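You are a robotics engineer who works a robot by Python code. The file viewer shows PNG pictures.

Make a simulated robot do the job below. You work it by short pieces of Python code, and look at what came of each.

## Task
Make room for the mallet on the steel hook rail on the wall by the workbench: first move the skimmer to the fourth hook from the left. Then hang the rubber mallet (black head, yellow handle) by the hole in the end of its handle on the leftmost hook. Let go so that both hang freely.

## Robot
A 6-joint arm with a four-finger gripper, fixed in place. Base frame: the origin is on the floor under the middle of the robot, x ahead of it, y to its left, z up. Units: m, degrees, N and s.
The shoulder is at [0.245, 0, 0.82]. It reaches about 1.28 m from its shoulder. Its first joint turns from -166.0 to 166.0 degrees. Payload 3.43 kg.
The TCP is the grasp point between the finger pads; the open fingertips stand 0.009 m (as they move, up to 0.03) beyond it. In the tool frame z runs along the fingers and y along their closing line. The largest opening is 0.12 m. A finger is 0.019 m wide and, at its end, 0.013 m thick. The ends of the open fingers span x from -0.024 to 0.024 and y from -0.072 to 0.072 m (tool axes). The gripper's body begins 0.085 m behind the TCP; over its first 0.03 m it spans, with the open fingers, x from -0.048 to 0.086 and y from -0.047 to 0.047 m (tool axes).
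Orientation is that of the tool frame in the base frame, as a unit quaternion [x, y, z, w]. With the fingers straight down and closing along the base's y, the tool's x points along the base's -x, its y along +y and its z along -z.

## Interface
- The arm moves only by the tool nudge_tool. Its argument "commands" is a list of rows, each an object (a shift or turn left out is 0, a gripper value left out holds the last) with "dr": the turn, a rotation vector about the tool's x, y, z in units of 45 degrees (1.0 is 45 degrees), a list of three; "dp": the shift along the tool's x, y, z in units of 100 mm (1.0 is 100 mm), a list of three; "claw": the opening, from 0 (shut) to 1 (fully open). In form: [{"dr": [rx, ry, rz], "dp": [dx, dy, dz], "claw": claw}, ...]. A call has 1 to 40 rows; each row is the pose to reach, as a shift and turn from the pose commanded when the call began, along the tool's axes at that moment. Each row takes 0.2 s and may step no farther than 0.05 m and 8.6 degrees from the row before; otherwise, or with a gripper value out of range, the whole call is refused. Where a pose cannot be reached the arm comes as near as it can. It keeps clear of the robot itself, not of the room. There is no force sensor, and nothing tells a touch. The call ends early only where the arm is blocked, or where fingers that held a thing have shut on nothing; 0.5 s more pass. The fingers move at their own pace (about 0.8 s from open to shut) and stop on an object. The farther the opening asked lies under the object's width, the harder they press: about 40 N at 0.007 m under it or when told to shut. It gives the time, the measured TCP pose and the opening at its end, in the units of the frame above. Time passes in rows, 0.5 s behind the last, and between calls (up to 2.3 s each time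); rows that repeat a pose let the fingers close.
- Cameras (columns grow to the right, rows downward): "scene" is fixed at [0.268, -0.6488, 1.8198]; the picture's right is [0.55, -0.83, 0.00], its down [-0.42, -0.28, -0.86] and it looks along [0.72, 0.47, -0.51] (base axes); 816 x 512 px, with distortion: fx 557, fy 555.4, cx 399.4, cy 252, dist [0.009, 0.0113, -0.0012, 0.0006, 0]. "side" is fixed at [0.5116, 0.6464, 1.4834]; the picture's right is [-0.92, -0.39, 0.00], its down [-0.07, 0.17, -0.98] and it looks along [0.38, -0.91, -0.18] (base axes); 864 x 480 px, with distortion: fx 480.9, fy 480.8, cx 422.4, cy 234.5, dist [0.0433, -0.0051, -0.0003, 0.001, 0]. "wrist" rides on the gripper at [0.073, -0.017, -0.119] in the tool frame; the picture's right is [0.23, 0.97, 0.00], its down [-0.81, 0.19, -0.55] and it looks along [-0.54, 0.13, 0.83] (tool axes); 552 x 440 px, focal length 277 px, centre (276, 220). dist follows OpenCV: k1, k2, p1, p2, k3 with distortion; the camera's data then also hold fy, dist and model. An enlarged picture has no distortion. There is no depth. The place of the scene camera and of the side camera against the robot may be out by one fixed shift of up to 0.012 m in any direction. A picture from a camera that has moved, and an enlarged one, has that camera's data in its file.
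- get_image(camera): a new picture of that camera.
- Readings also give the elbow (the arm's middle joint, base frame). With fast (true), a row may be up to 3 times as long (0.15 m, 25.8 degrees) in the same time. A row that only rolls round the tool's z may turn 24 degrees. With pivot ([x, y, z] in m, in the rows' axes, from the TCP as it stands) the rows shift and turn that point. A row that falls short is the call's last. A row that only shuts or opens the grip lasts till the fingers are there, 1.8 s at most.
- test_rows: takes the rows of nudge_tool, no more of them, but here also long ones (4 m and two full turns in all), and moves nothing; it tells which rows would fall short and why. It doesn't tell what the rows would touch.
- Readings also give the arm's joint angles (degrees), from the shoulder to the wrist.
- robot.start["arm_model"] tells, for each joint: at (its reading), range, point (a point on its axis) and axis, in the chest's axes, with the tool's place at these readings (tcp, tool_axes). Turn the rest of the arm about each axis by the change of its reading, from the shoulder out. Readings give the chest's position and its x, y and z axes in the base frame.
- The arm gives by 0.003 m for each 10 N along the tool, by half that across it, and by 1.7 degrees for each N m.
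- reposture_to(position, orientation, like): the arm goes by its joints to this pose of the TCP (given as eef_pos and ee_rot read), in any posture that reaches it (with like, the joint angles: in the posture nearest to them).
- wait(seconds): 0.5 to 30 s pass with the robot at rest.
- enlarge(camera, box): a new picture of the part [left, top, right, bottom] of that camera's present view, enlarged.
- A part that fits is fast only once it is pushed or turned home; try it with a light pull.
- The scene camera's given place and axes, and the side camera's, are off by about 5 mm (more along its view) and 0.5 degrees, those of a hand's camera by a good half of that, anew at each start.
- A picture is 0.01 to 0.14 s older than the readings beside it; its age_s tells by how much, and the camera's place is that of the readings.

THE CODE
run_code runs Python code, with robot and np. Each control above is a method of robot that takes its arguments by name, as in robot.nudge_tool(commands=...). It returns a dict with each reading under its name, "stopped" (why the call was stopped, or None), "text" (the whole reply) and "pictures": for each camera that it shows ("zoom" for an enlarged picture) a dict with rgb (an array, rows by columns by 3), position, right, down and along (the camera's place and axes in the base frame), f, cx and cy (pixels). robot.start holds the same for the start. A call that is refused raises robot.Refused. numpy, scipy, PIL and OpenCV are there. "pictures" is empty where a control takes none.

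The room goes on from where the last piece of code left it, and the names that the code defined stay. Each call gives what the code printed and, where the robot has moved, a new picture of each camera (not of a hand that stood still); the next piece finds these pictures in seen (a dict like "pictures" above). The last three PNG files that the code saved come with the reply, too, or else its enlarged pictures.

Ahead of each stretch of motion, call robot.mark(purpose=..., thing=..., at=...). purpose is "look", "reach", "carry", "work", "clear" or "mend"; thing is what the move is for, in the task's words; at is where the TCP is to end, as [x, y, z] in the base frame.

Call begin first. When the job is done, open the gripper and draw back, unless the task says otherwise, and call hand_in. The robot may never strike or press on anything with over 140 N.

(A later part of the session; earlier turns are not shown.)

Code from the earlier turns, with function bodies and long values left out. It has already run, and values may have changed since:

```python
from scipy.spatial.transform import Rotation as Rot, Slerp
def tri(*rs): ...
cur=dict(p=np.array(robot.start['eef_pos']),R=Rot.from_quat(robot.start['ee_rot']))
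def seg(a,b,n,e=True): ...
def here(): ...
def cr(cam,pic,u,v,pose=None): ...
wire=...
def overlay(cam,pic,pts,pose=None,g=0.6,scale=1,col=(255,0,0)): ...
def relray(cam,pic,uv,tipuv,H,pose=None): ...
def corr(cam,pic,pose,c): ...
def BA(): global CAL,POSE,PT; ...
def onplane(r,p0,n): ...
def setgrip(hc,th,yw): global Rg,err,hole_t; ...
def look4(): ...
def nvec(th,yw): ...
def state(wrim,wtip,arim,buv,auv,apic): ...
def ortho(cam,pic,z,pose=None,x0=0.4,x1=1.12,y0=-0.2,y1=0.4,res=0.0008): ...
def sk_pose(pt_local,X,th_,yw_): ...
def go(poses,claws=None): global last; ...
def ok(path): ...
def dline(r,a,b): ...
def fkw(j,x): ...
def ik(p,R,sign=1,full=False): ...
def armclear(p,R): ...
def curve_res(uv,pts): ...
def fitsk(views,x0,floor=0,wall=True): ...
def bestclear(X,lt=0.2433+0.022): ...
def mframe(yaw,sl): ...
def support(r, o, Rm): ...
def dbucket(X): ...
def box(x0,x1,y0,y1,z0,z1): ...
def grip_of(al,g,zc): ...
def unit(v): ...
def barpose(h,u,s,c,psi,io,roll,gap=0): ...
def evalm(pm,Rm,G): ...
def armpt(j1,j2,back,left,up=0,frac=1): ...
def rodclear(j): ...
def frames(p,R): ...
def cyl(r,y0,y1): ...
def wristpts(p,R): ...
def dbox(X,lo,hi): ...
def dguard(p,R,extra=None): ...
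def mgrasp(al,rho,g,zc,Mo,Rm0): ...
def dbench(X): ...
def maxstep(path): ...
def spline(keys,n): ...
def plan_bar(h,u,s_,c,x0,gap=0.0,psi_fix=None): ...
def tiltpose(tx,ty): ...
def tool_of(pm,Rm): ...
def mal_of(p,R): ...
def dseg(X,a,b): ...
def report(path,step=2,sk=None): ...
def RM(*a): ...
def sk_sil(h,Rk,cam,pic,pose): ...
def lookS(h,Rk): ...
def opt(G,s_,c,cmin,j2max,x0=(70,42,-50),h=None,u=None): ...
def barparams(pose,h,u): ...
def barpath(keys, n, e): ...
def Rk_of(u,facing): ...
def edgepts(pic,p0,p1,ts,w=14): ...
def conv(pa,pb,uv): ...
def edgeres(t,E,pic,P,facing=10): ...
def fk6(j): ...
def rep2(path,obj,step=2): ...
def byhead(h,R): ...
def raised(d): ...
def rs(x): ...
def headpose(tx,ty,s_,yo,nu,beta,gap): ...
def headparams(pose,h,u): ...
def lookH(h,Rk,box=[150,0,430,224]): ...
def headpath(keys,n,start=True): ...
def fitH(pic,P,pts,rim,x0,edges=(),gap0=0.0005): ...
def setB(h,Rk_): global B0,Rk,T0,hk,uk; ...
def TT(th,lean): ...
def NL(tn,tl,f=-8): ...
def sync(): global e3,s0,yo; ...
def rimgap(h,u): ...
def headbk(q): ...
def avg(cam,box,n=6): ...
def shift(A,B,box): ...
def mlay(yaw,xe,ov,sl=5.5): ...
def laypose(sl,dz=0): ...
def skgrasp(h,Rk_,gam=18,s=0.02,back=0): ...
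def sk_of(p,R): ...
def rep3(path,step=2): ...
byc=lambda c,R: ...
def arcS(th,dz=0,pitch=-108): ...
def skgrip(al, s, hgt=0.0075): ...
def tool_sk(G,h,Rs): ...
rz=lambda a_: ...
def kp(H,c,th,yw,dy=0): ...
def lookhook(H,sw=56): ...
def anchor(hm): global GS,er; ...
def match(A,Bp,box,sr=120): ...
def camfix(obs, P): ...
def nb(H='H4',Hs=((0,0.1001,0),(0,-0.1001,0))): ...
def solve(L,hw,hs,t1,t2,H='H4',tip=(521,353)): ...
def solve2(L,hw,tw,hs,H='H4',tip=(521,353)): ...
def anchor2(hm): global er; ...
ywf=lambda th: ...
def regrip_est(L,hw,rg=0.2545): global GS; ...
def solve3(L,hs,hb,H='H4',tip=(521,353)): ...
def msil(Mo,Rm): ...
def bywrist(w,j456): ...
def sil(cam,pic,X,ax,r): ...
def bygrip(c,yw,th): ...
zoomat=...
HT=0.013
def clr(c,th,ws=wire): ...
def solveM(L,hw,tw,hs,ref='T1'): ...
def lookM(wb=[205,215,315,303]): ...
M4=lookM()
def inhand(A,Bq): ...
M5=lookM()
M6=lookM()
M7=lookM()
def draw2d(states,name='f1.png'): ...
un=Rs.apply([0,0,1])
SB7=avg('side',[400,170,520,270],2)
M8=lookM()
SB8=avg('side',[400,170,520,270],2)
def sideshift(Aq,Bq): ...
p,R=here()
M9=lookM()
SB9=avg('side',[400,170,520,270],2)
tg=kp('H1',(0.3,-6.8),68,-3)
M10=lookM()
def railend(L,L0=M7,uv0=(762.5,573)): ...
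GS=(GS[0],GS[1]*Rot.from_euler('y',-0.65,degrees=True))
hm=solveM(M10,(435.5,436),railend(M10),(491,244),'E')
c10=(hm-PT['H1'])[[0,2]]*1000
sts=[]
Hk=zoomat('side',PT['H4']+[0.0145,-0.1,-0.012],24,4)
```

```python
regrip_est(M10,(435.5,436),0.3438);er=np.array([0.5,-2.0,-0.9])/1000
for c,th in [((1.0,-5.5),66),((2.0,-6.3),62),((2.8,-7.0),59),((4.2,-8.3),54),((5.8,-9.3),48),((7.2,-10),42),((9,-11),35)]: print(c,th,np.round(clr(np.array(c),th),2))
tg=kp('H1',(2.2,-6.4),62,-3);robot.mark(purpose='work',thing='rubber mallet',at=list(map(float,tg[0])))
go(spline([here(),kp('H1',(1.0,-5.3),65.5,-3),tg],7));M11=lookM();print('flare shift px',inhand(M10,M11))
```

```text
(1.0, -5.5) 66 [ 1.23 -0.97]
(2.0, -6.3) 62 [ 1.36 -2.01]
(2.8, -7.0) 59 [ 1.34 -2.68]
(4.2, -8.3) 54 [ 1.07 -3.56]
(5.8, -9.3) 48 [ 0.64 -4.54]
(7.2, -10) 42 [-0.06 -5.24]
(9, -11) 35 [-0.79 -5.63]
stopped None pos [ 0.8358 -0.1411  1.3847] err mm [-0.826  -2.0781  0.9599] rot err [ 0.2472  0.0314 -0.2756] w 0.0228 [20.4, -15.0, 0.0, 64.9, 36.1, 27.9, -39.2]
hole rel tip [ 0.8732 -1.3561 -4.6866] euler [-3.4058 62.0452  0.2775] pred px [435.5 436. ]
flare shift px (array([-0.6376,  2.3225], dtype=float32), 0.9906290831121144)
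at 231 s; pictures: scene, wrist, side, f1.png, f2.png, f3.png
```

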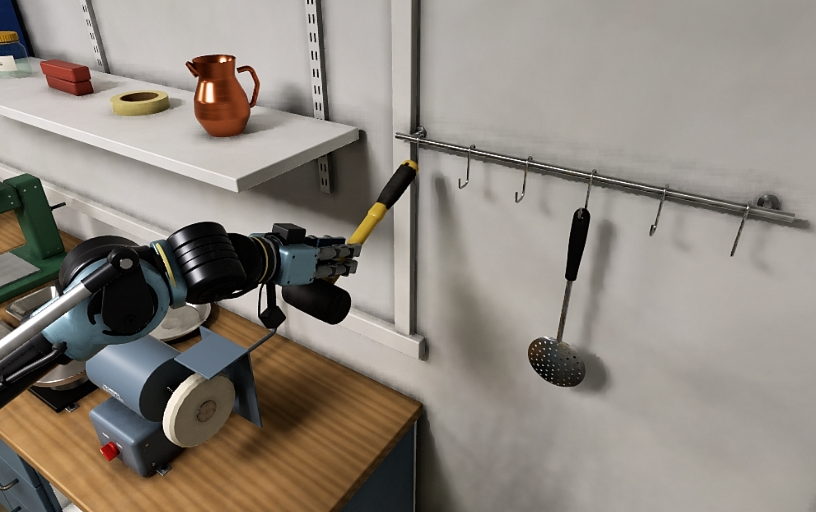

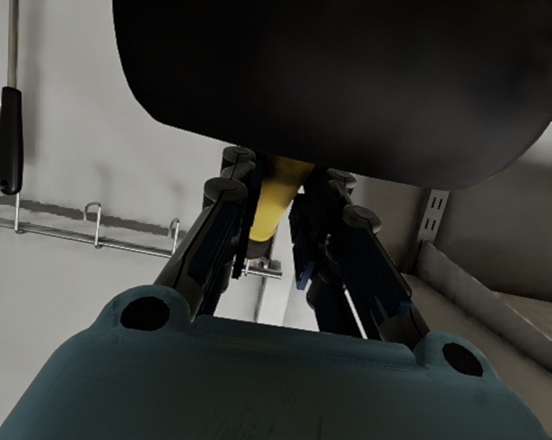

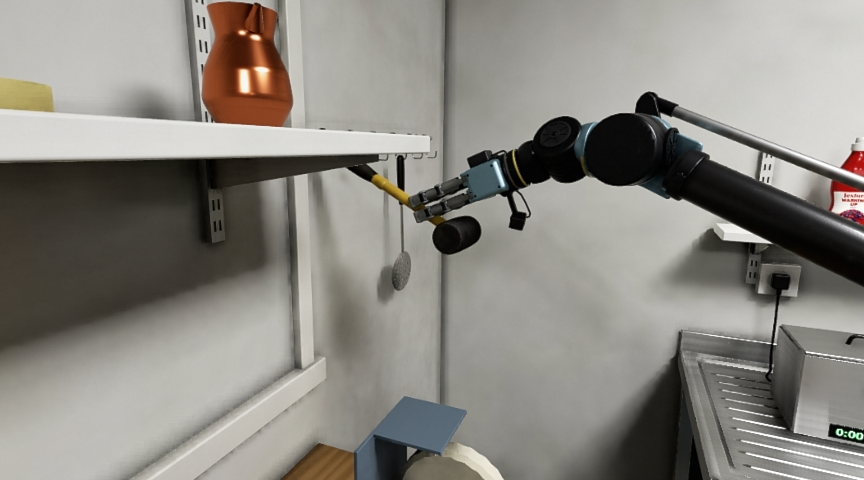

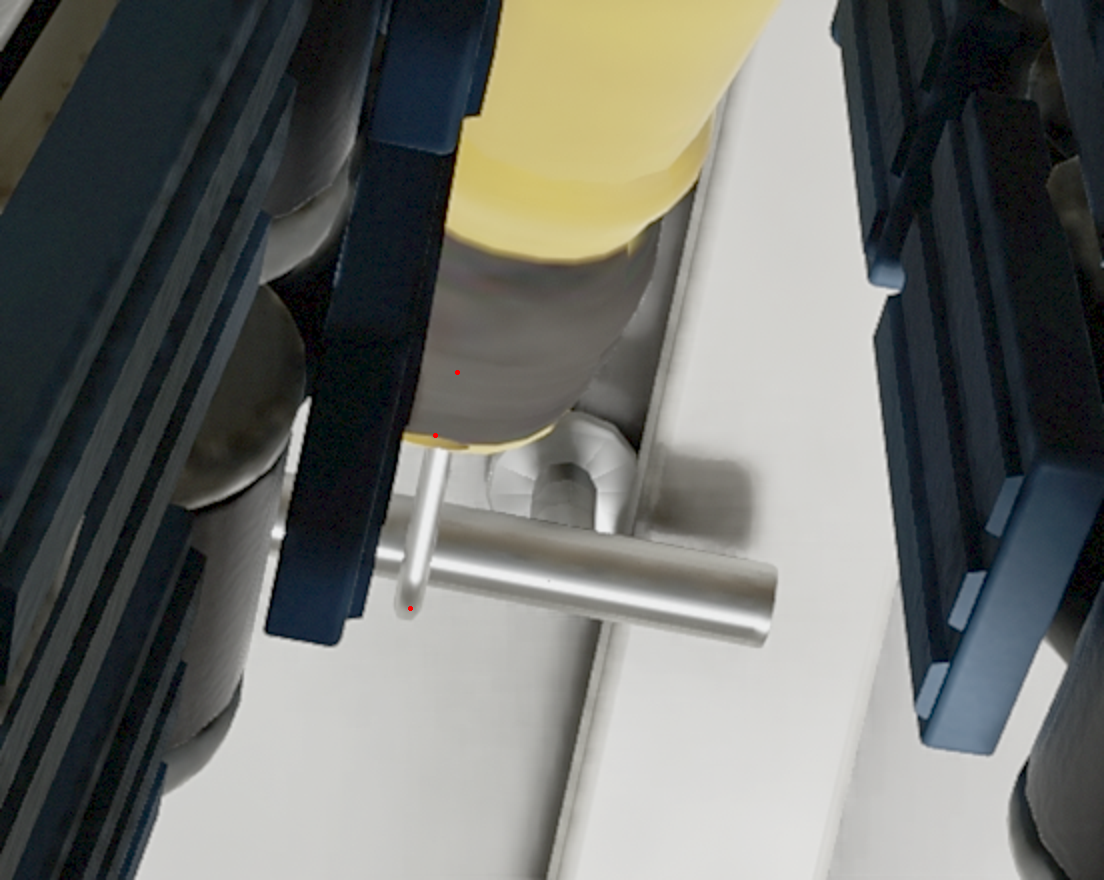

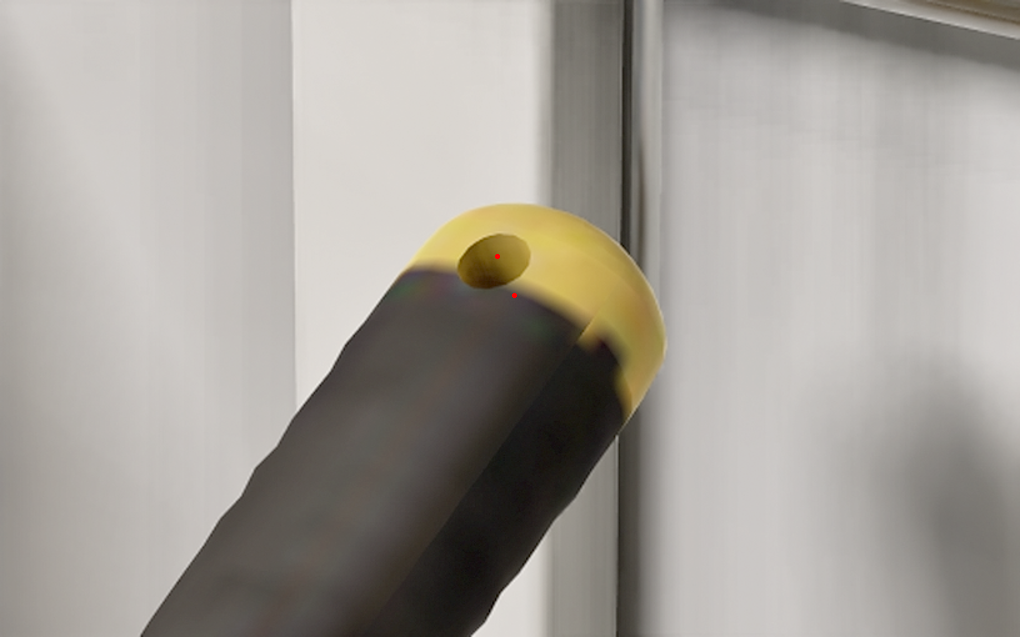

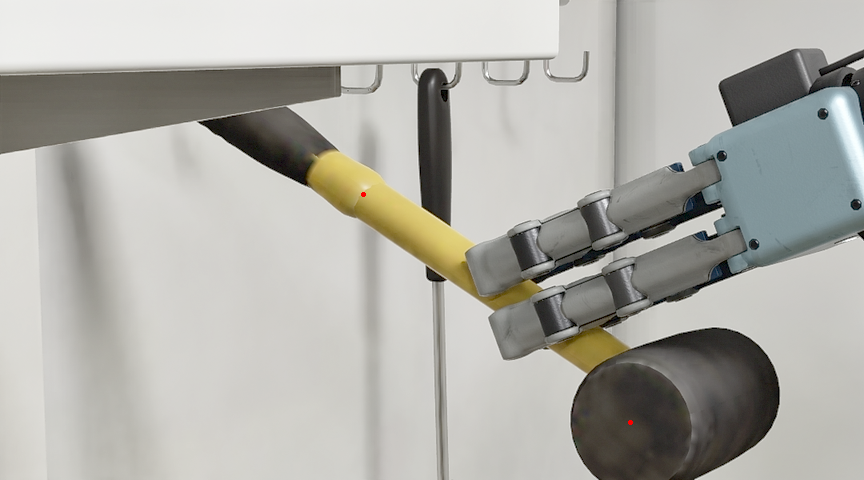

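```python
def state(L,hw,hs,th,yw=-3):
    rw=relray('wrist',L['w'],np.array(hw)/2,railend(L)/2,'E',L['P']);X,e_=tri(rw,cr('scene',L['a'],hs[0]/1.25,hs[1]/1.25));c=(X-mframe(yw,th-90).apply([-HT,0,0])-PT['H1'])*1000
    print(th,c,np.round(e_[0]*1000,2),np.round(np.linalg.norm(X-rw[0]),4),'clear',np.round(clr(c[[0,2]],th),2));return PT['H1']+c/1000
hm=state(M11,(434.5,439.5),(494,261),61.9)
```

```text
61.9 [ 0.2248 -1.1154 -4.9312] 0.14 0.3431 clear [ 0.43 -1.1 ]
at 231 s; pictures: none, as the robot has not moved
```

```python
p,R=here();Rs=R*GS[1];un=Rs.apply([0,0,1]);nn=Rs.apply([1,0,0])
tg=(p+0.003*un+[0,0.001,0],R);robot.mark(purpose='work',thing='rubber mallet',at=list(map(float,tg[0])))
SB11=avg('side',[400,170,520,270],2)
go(seg(here(),tg,4));M12=lookM();print('flare shift px',inhand(M11,M12))
SB12=avg('side',[400,170,520,270],2);print(sideshift(SB11,SB12))
print('scene shift of hole (px, 8.9/mm)',match(M11['a'],M12['a'],(340,160,450,250))[0]*1.25)
```

```text
stopped None pos [ 0.8363 -0.1401  1.3855] err mm [-2.9712 -1.9395  0.3515] rot err [ 0.3187  0.3472 -0.3692] w 0.0228 [20.2, -15.0, 0.0, 64.8, 35.3, 27.9, -38.3]
hole rel tip [ 1.8068 -0.7707 -4.9584] euler [-3.5266 62.3648  0.3374] pred px [435.5 436. ]
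flare shift px (array([-1.0912,  2.3167], dtype=float32), 0.9987951509032489)
('head', array([-0.4399, -0.2456]), 'hand', array([-0.3918, -0.6318]))
scene shift of hole (px, 8.9/mm) [-0.2329 -1.1631]
at 232 s; pictures: scene, wrist, side, f1.png, f2.png, f3.png
```

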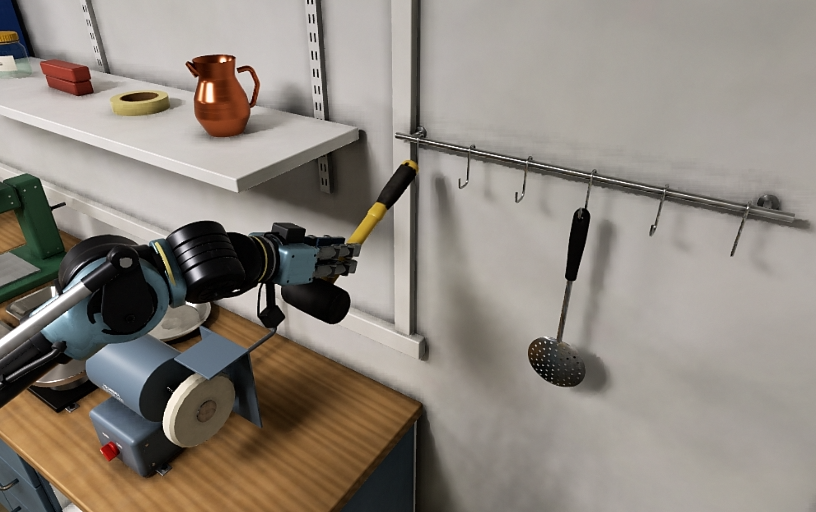

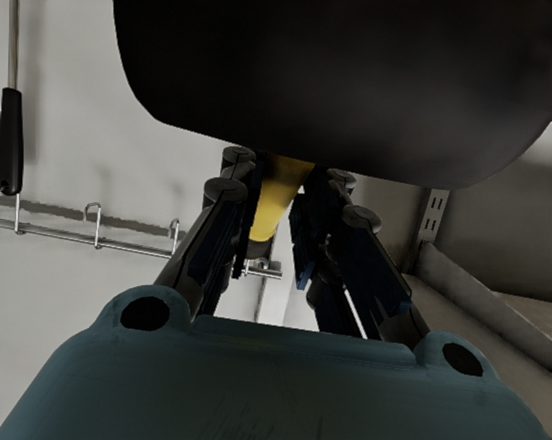

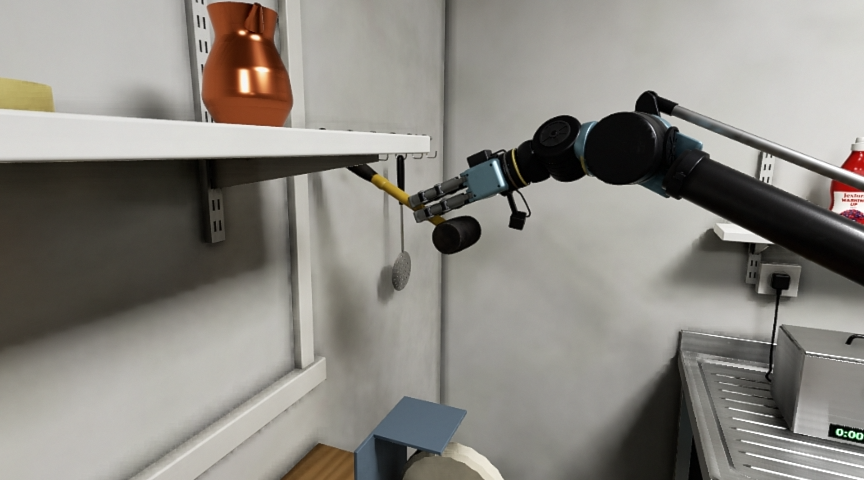

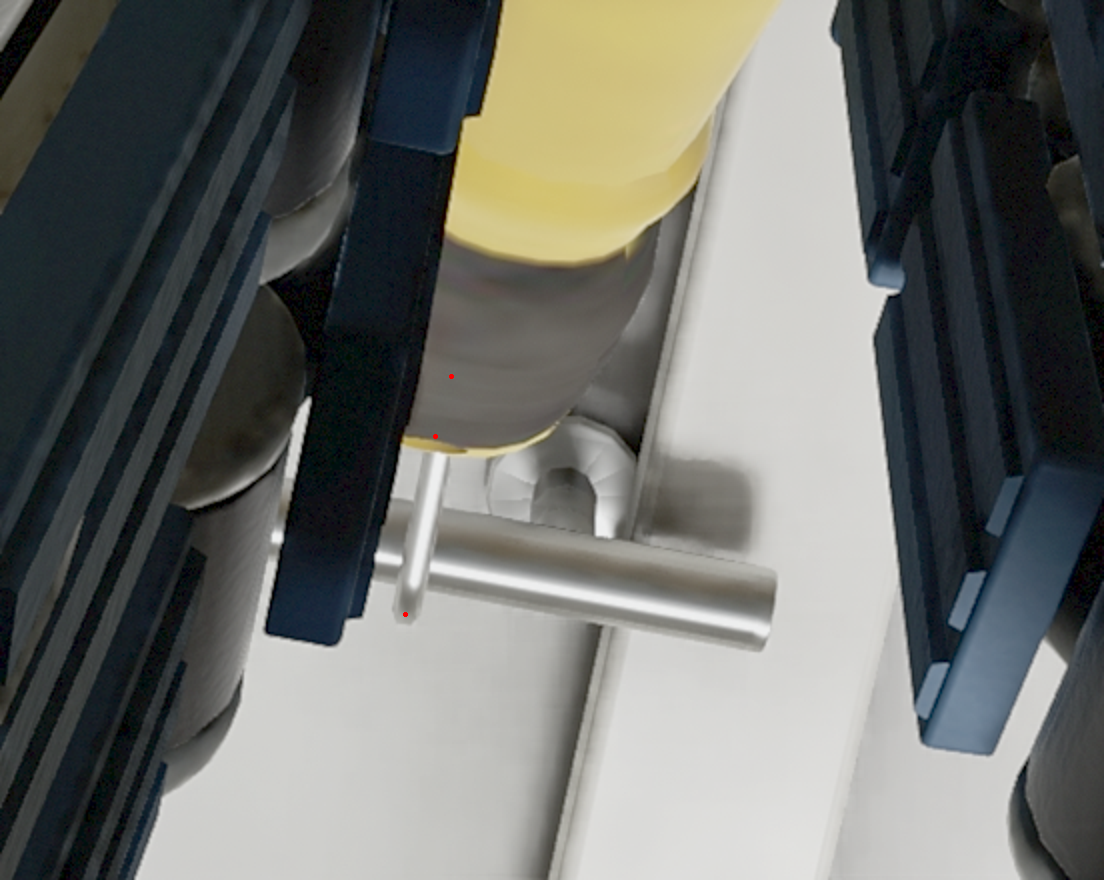

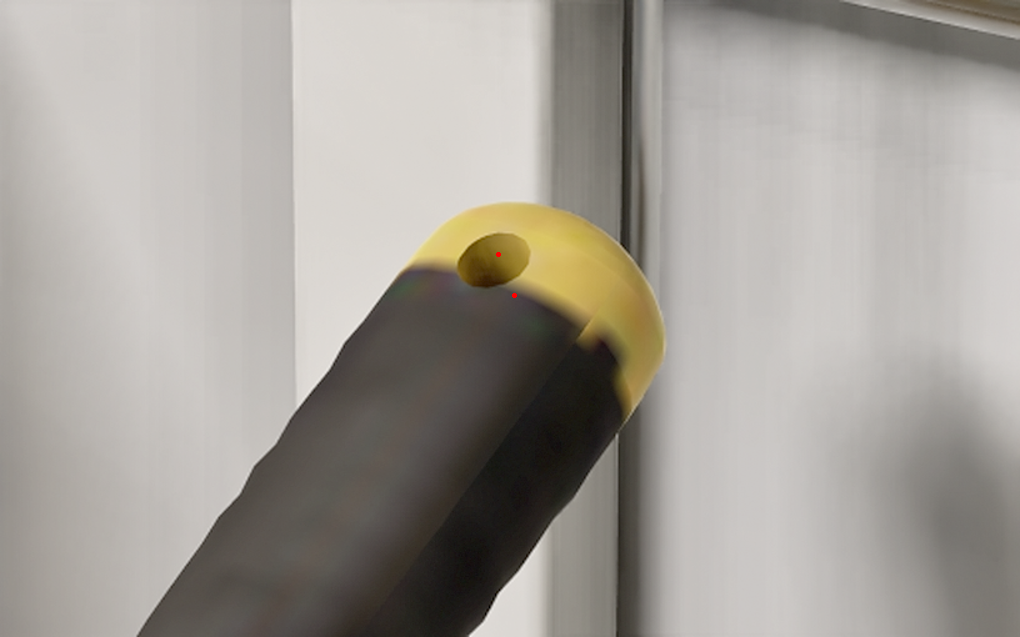

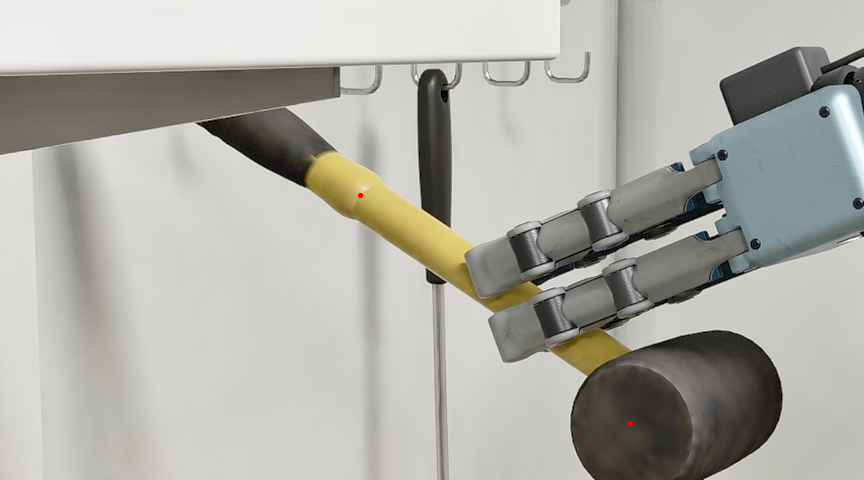

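```python
hm=state(M12,(433,443),(493.8,259.8),62)
GS=(GS[0],GS[1]*Rot.from_euler('y',-0.25,degrees=True));regrip_est(M12,(433,443),0.3433);er=np.array([-0.4,-2.7,-0.3])/1000
tg=kp('H1',(1.4,-8.6),73,-3);robot.mark(purpose='work',thing='rubber mallet',at=list(map(float,tg[0])))
path=spline([here(),kp('H1',(0.0,-4.0),66,-3),kp('H1',(0.0,-4),73,-3)],7);path+=seg(path[-1],tg,5)
go(path);M13=lookM();print('flare shift px',inhand(M12,M13))
```

```text
62 [ 0.2811 -1.0031 -4.8125] 0.18 0.3423 clear [ 0.54 -1.19]
stopped None pos [ 0.8233 -0.1404  1.4205] err mm [-1.6112 -2.8666  1.3393] rot err [ 0.0791 -0.0003 -0.3313] w 0.0228 [19.7, -9.5, 0.0, 54.9, 23.3, 36.8, -28.2]
hole rel tip [ 0.1289 -1.4052 -6.974 ] euler [-3.3555 73.0041  0.0826] pred px [433. 443.]
flare shift px (array([-2.729 , 12.4389], dtype=float32), 0.9810140472987813)
at 235 s; pictures: scene, wrist, side, f1.png, f2.png, f3.png
```

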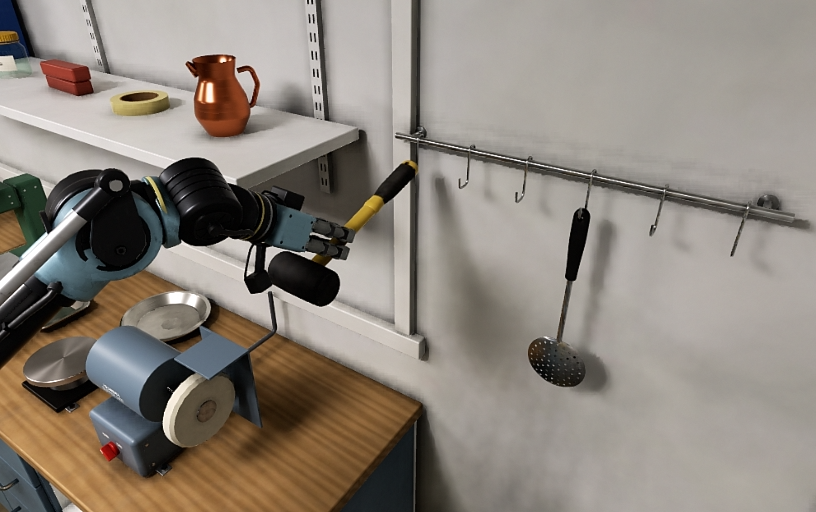

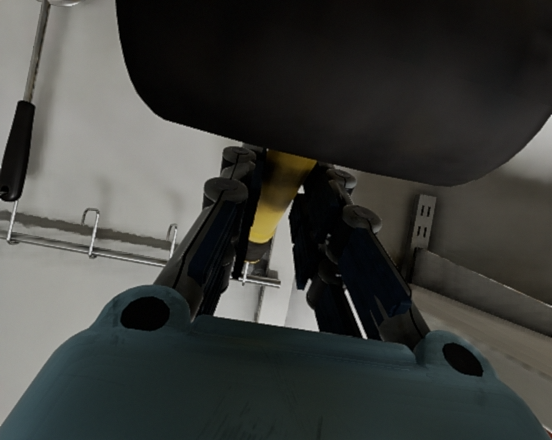

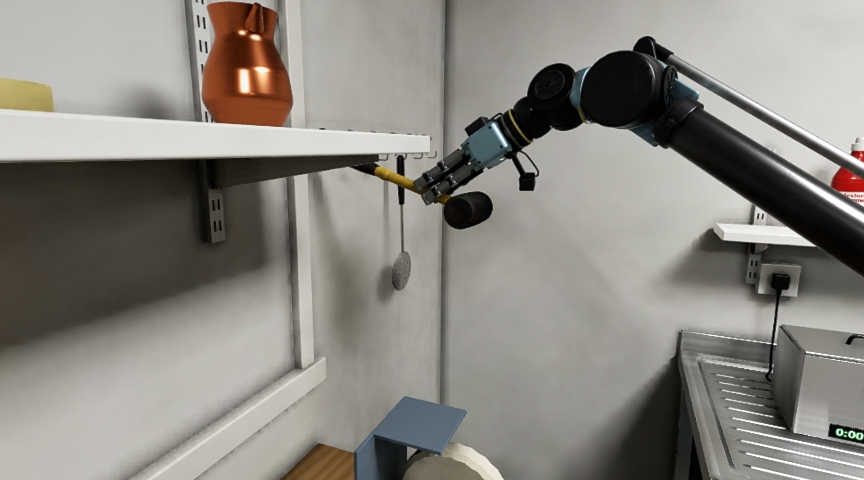

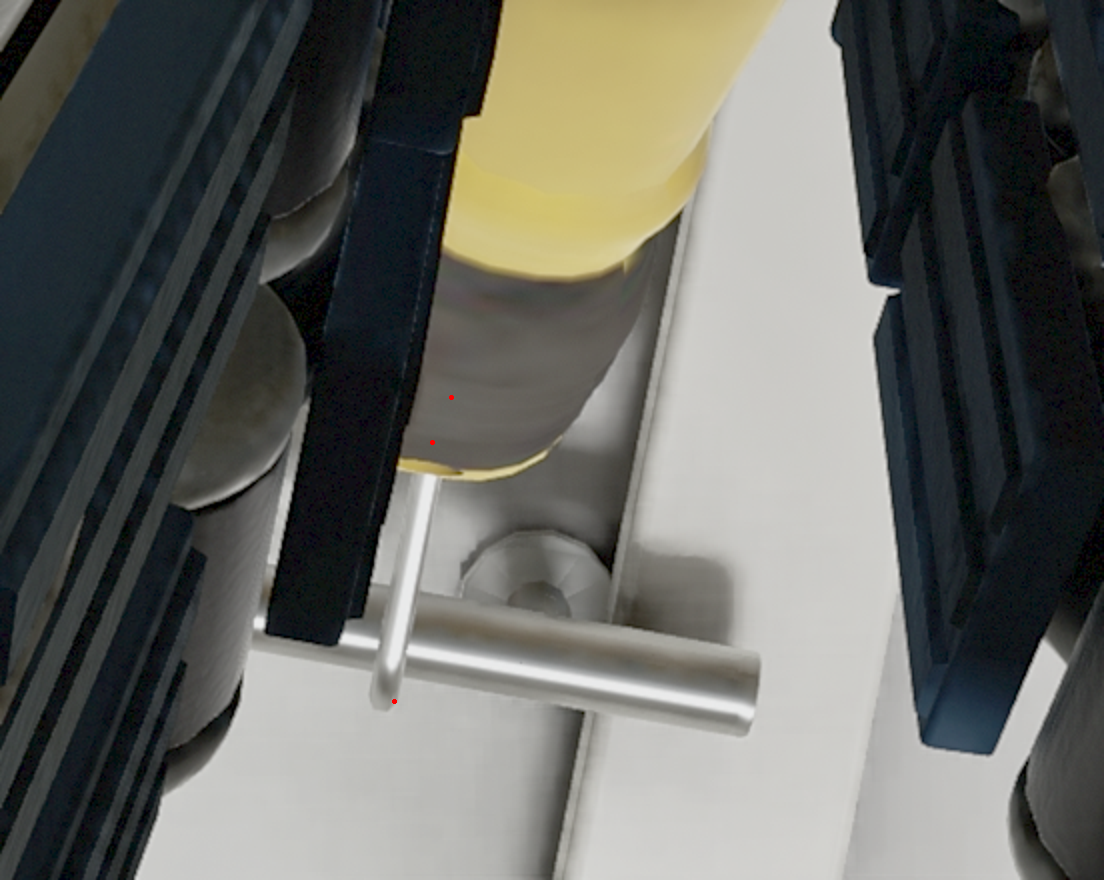

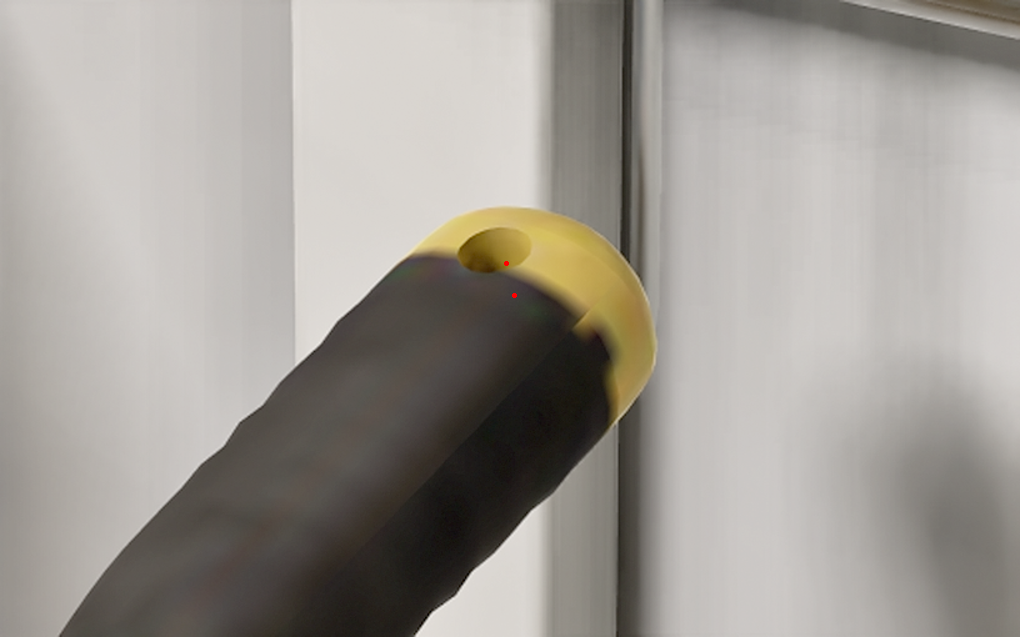

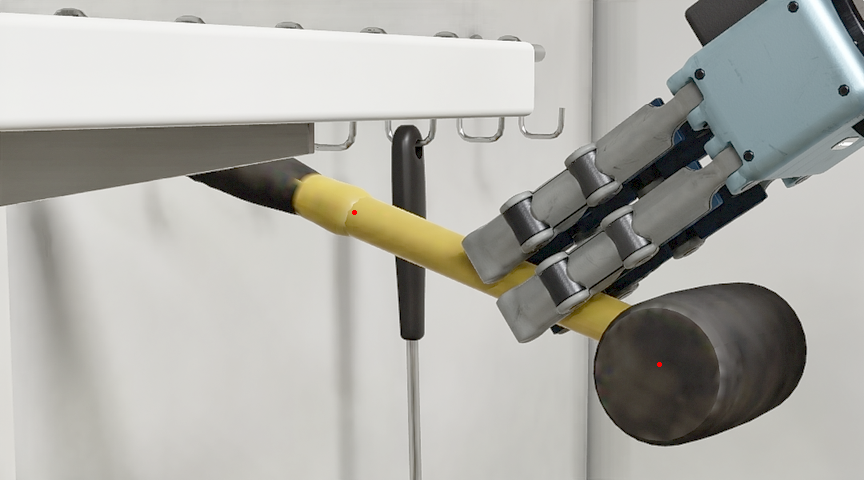

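```python
GS=(GS[0],GS[1]*Rot.from_euler('y',-0.85,degrees=True))
hm=state(M13,(429,466),(494,250),72.1);c13=(hm-PT['H1'])[[0,2]]*1000;draw2d([(c13,72.1),sts[1]])
```

```text
72.1 [-0.3557  0.0393 -5.0998] 0.21 0.343 clear [0.64 0.95]
at 235 s; pictures: f1.png
```

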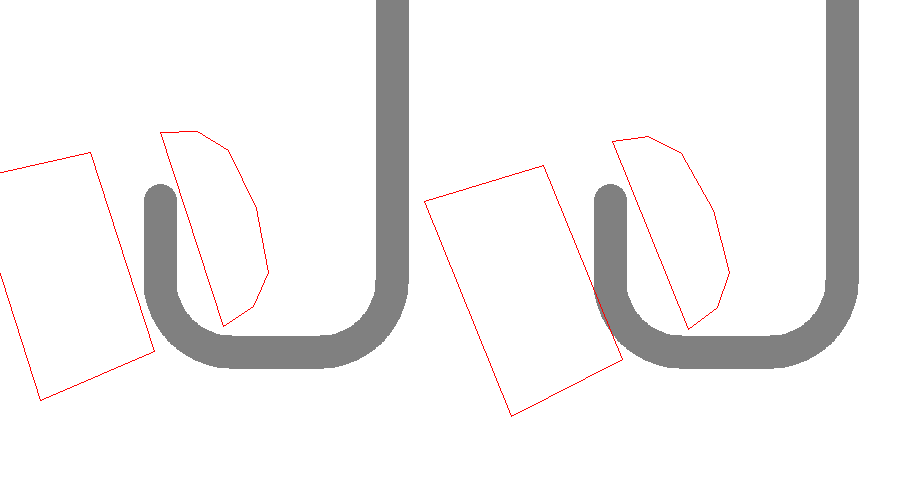

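```python
regrip_est(M13,(429,466),0.3432);anchor2(hm)
p,R=here();Rs=R*GS[1];un=Rs.apply([0,0,1]);nn=Rs.apply([1,0,0])
k1=(p+0.0016*un-0.0005*nn,R);tg=(p+0.0016*un+0.003*nn,R);robot.mark(purpose='work',thing='rubber mallet',at=list(map(float,tg[0])))
go(seg(here(),k1,3)+seg(k1,tg,4));M14=lookM();print('flare shift px',inhand(M13,M14))
print('scene shift of hole (px, 8.4/mm)',match(M13['a'],M14['a'],(340,160,450,250))[0]*1.25)
```

```text
er [-1.8592 -2.7116  0.3679]
stopped None pos [ 0.8273 -0.1399  1.418 ] err mm [-0.0505 -2.2388  1.2044] rot err [ 0.0228 -0.1001 -0.2286] w 0.0228 [19.6, -9.5, 0.0, 55.5, 23.3, 36.7, -28.1]
hole rel tip [ 3.7696 -0.4456 -6.2774] euler [-3.2377 72.0513  0.0296] pred px [429. 466.]
flare shift px (array([-2.317 , 10.9827], dtype=float32), 0.9950308638945214)
scene shift of hole (px, 8.4/mm) [7.8865 0.4918]
at 237 s; pictures: scene, wrist, side, f1.png, f2.png, f3.png
```

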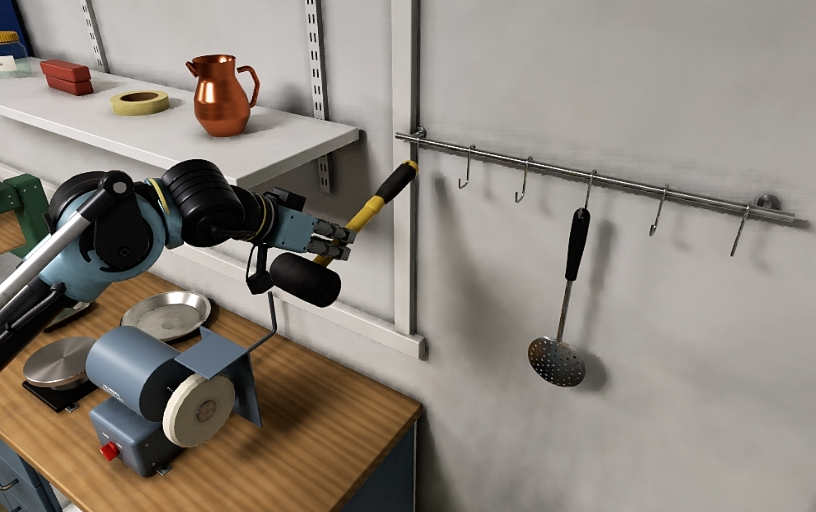

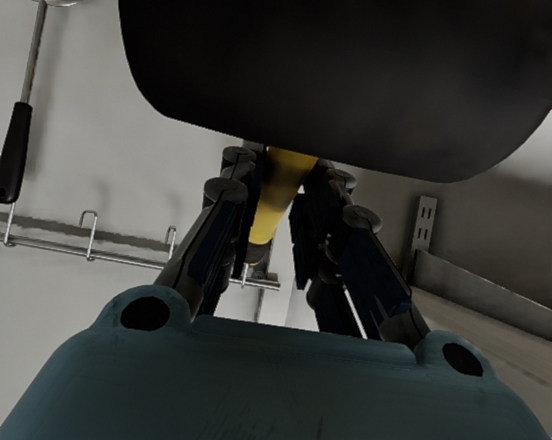

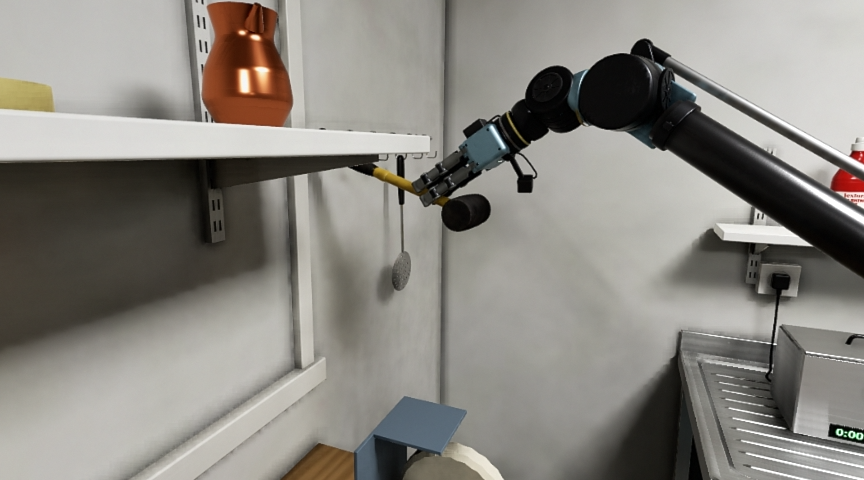

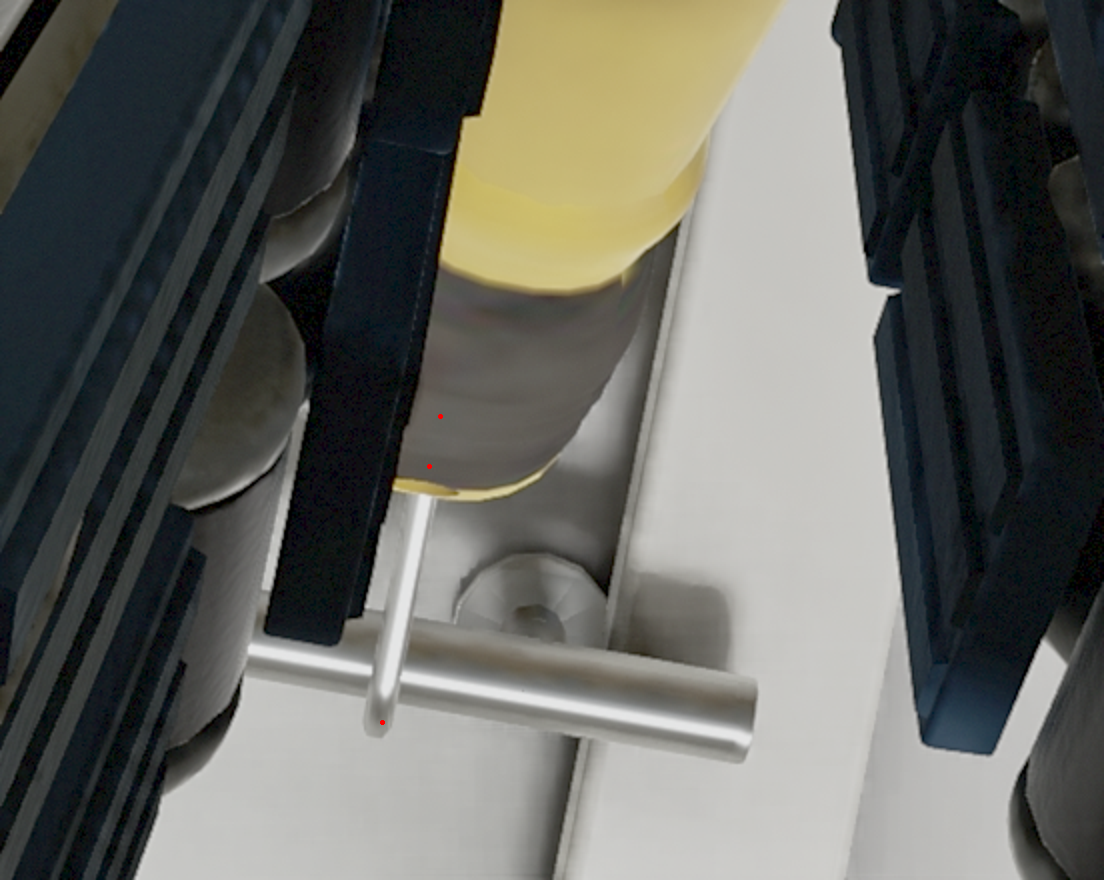

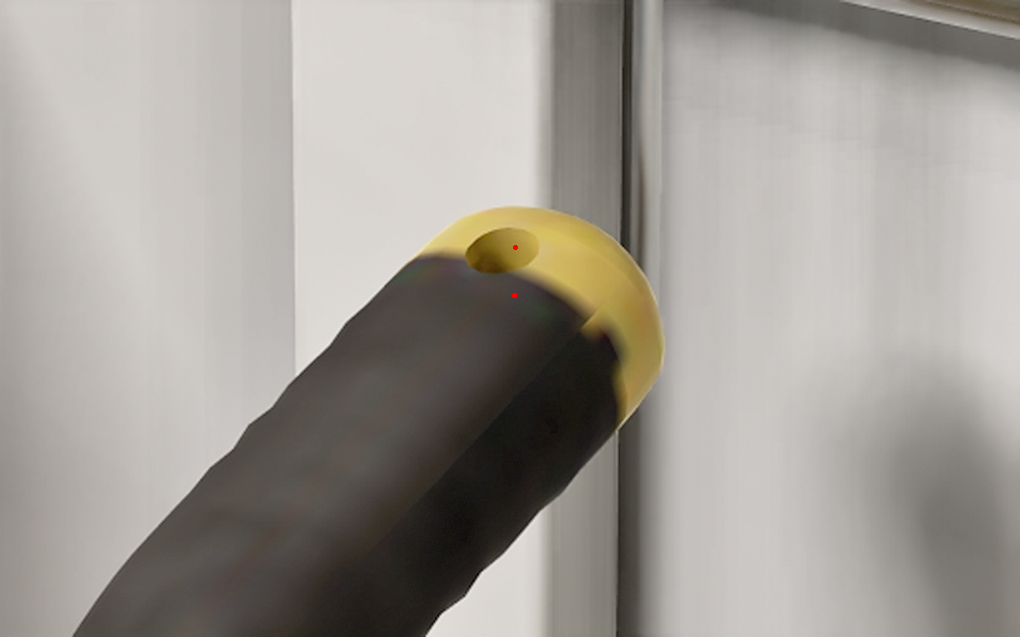

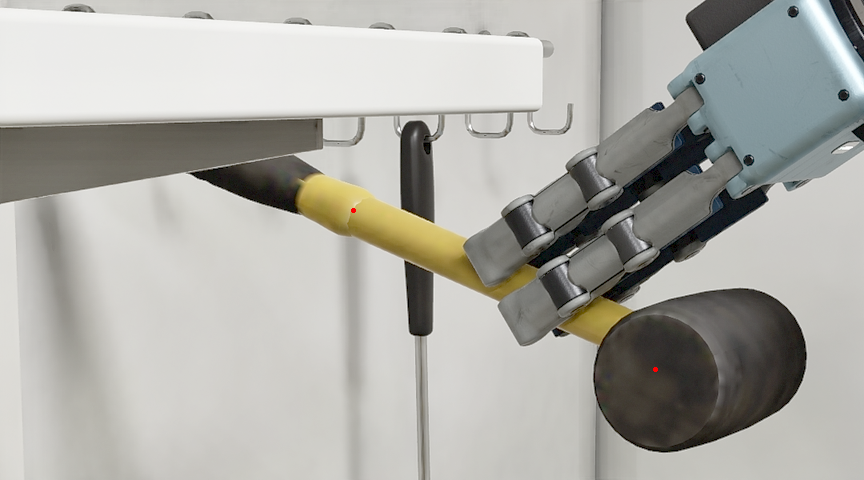

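```python
GS=(GS[0],GS[1]*Rot.from_euler('y',-0.75,degrees=True))
hm=state(M14,(425,486),(502,250.5),71.3);c14=(hm-PT['H1'])[[0,2]]*1000;draw2d([(c13,72.1),(c14,71.3),sts[1]])
for c,th in [(c13,72.1),(c14,71.3),sts[1]]:
    t=np.radians(th);n=np.array([np.cos(t),-np.sin(t)]);u=np.array([np.sin(t),np.cos(t)]);print('lip',c+12.7*n+4.55*u)
```

```text
71.3 [ 1.6891  0.1194 -5.7381] 0.21 0.341 clear [ 0.69 -0.89]
lip [  7.8775 -15.7865]
lip [ 10.0707 -16.3089]
lip [  9.8117 -16.1921]
at 237 s; pictures: f1.png
```

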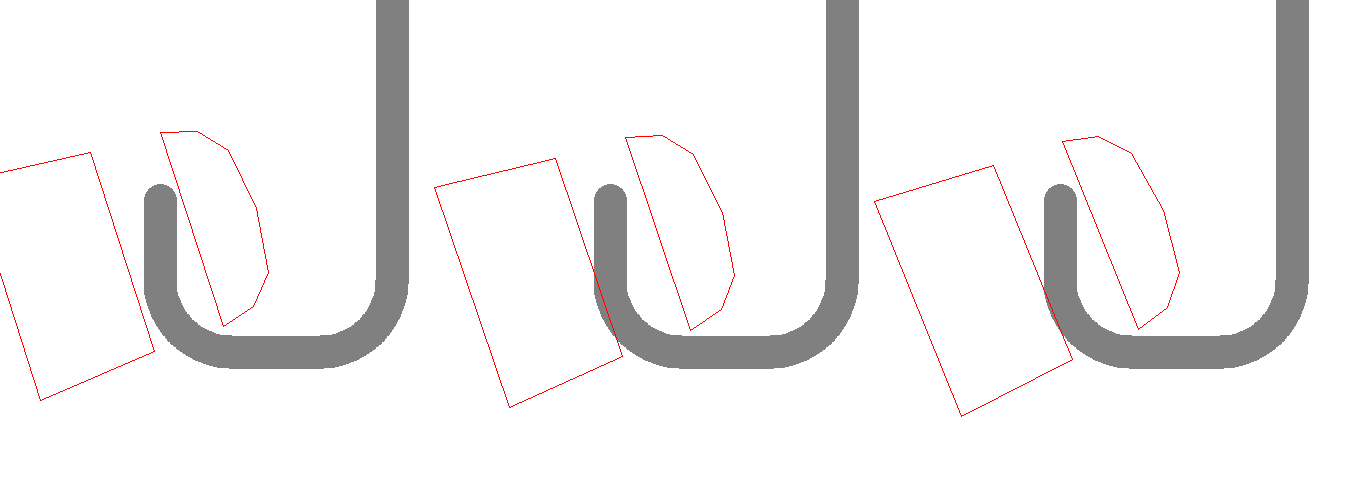

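```python
regrip_est(M14,(425,486),0.3422);anchor2(hm);er=0.5*er+0.5*np.array([0.5,-2.0,-0.3])/1000;print(er)
tg=kp('H1',(1.4,-7.6),60,-2);robot.mark(purpose='carry',thing='rubber mallet',at=list(map(float,tg[0])))
go(spline([here(),kp('H1',(0.8,-6.6),66,-2.5),tg],9));M15=lookM();print('flare shift px',inhand(M14,M15))
```

```text
er [-1.0753 -2.481  -0.2387]
[-0.0003 -0.0022 -0.0003]
stopped None pos [ 0.8392 -0.1427  1.3772] err mm [-0.677  -0.6688  1.2715] rot err [ 0.0308  0.0918 -0.3202] w 0.0228 [20.9, -14.9, 0.0, 66.1, 38.0, 28.5, -41.7]
hole rel tip [ 1.1173  0.4702 -6.3648] euler [-2.3359 60.0929  0.0315] pred px [425. 486.]
flare shift px (array([-0.8674,  4.3949], dtype=float32), 0.9802889299366175)
at 239 s; pictures: scene, wrist, side, f1.png, f2.png, f3.png
```

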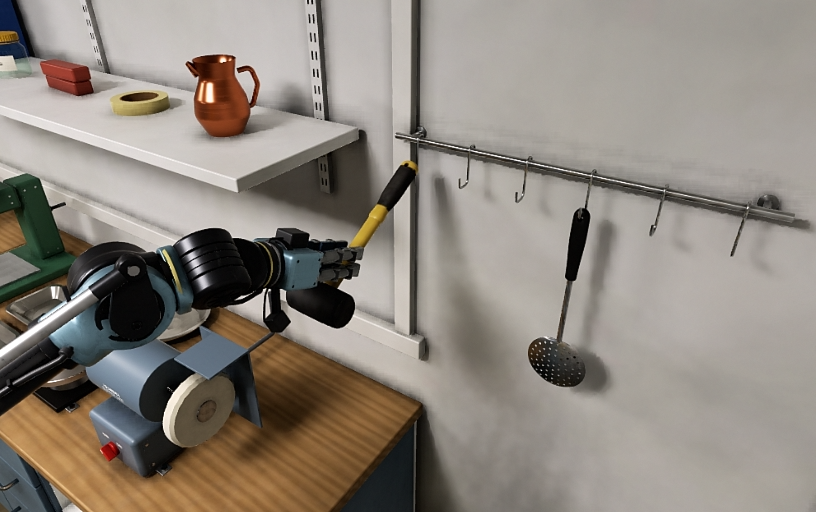

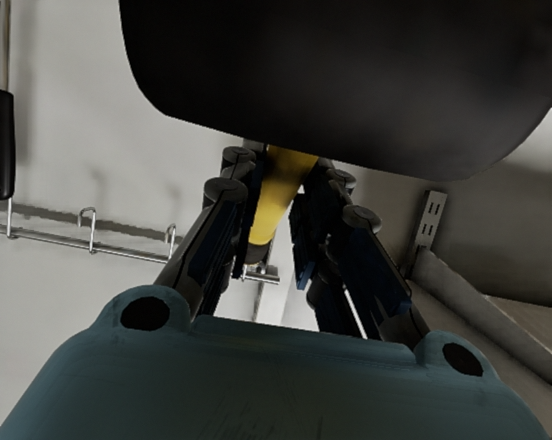

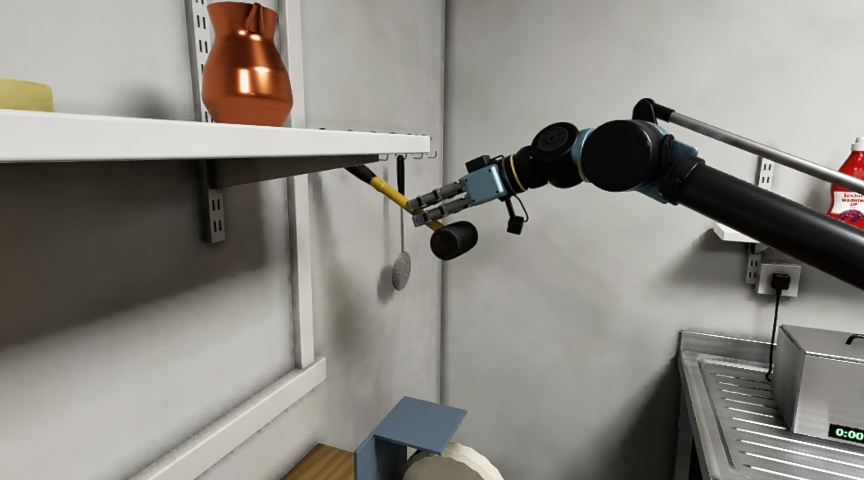

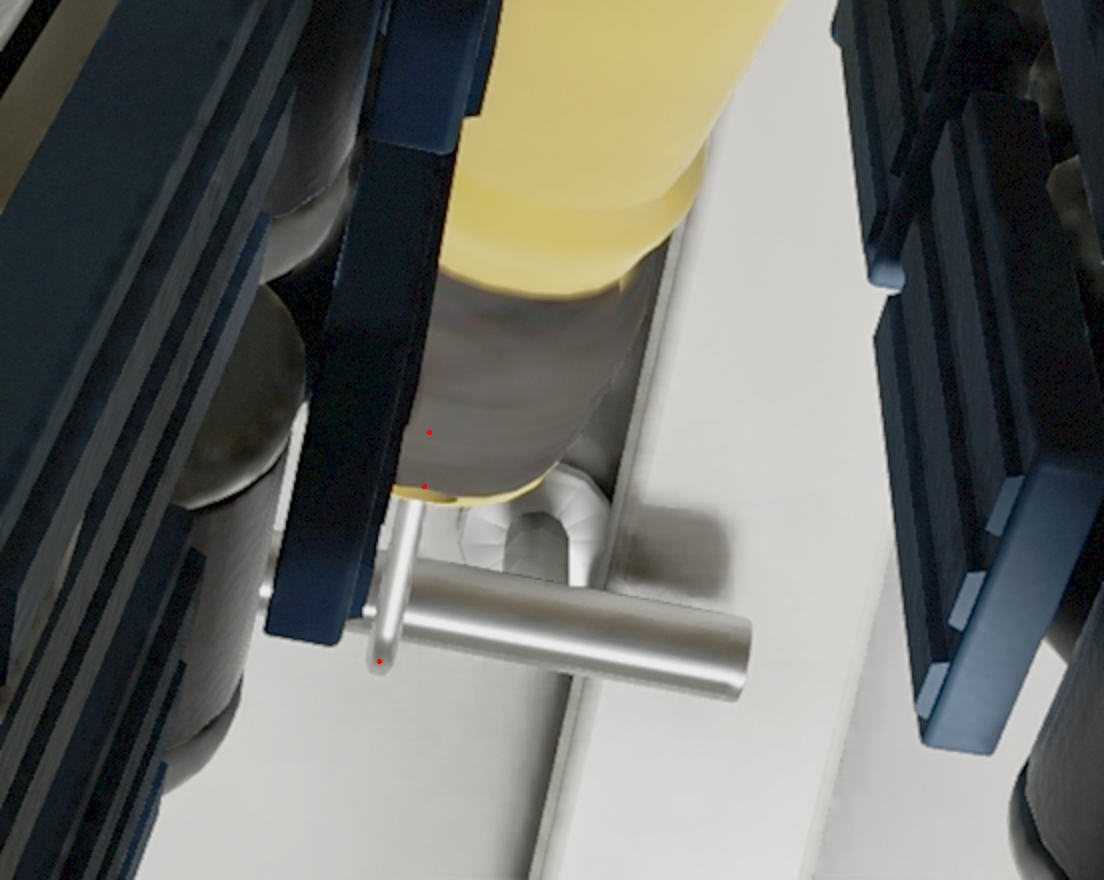

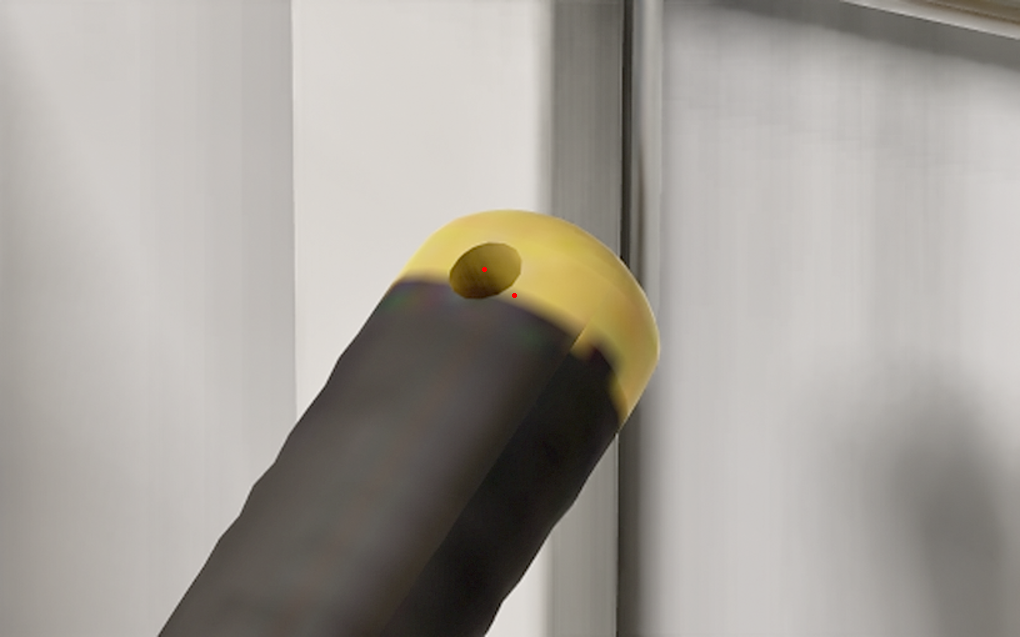

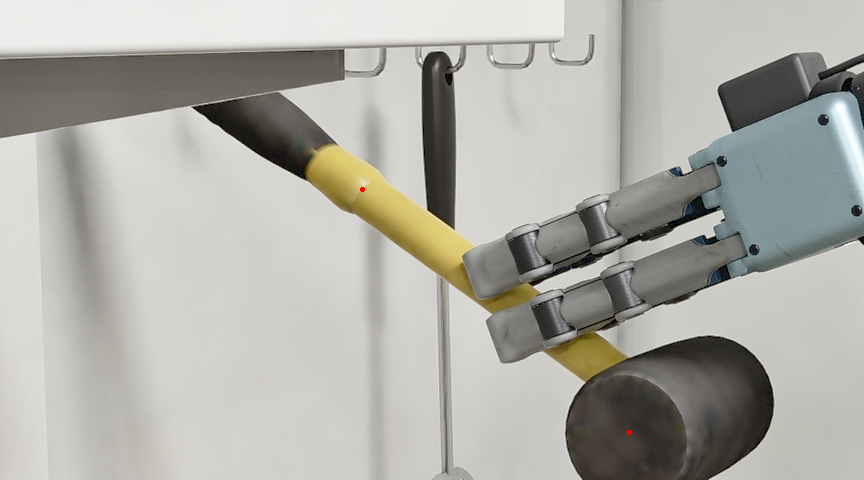

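```python
GS=(GS[0],GS[1]*Rot.from_euler('y',-0.25,degrees=True))
hm=state(M15,(423.5,492.5),(485,271),59.7,-2.2)
def about(X,deg):
    p,R=here();Q=Rot.from_rotvec(np.radians(deg)*(R*GS[1]).apply([0,1,0]));return X+Q.apply(p-X),Q*R
SB15=avg('side',[400,170,520,270],2)
tg=about(hm,-1.0);print((tg[0]-cur['p'])*1000)
go(seg(here(),tg,4));M16=lookM();print('flare shift px',inhand(M15,M16))
SB16=avg('side',[400,170,520,270],2);print(sideshift(SB15,SB16))
print('scene shift of hole (px, 8.4/mm)',match(M15['a'],M16['a'],(340,160,450,250))[0]*1.25)
```

```text
59.7 [ 0.9375  0.3502 -6.3743] 0.08 0.3419 clear [ 0.14 -1.32]
[ 1.5871 -0.0554 -3.2672]
stopped None pos [ 0.8416 -0.1433  1.3757] err mm [ 0.1359 -1.2134  3.0387] rot err [ 0.1794  0.2628 -0.0964] w 0.0228 [21.1, -15.1, 0.0, 66.9, 40.1, 28.2, -43.5]
hole rel tip [ 2.2486  0.4258 -5.157 ] euler [-2.1988 59.0192  0.1982] pred px [425.0413 485.9213]
flare shift px (array([-0.1168, -0.3929], dtype=float32), 0.9942309140286751)
('head', array([-1.44  ,  2.6895]), 'hand', array([-0.5034,  3.1853]))
scene shift of hole (px, 8.4/mm) [-0.2471  1.1191]
at 240 s; pictures: scene, wrist, side, f1.png, f2.png, f3.png
```

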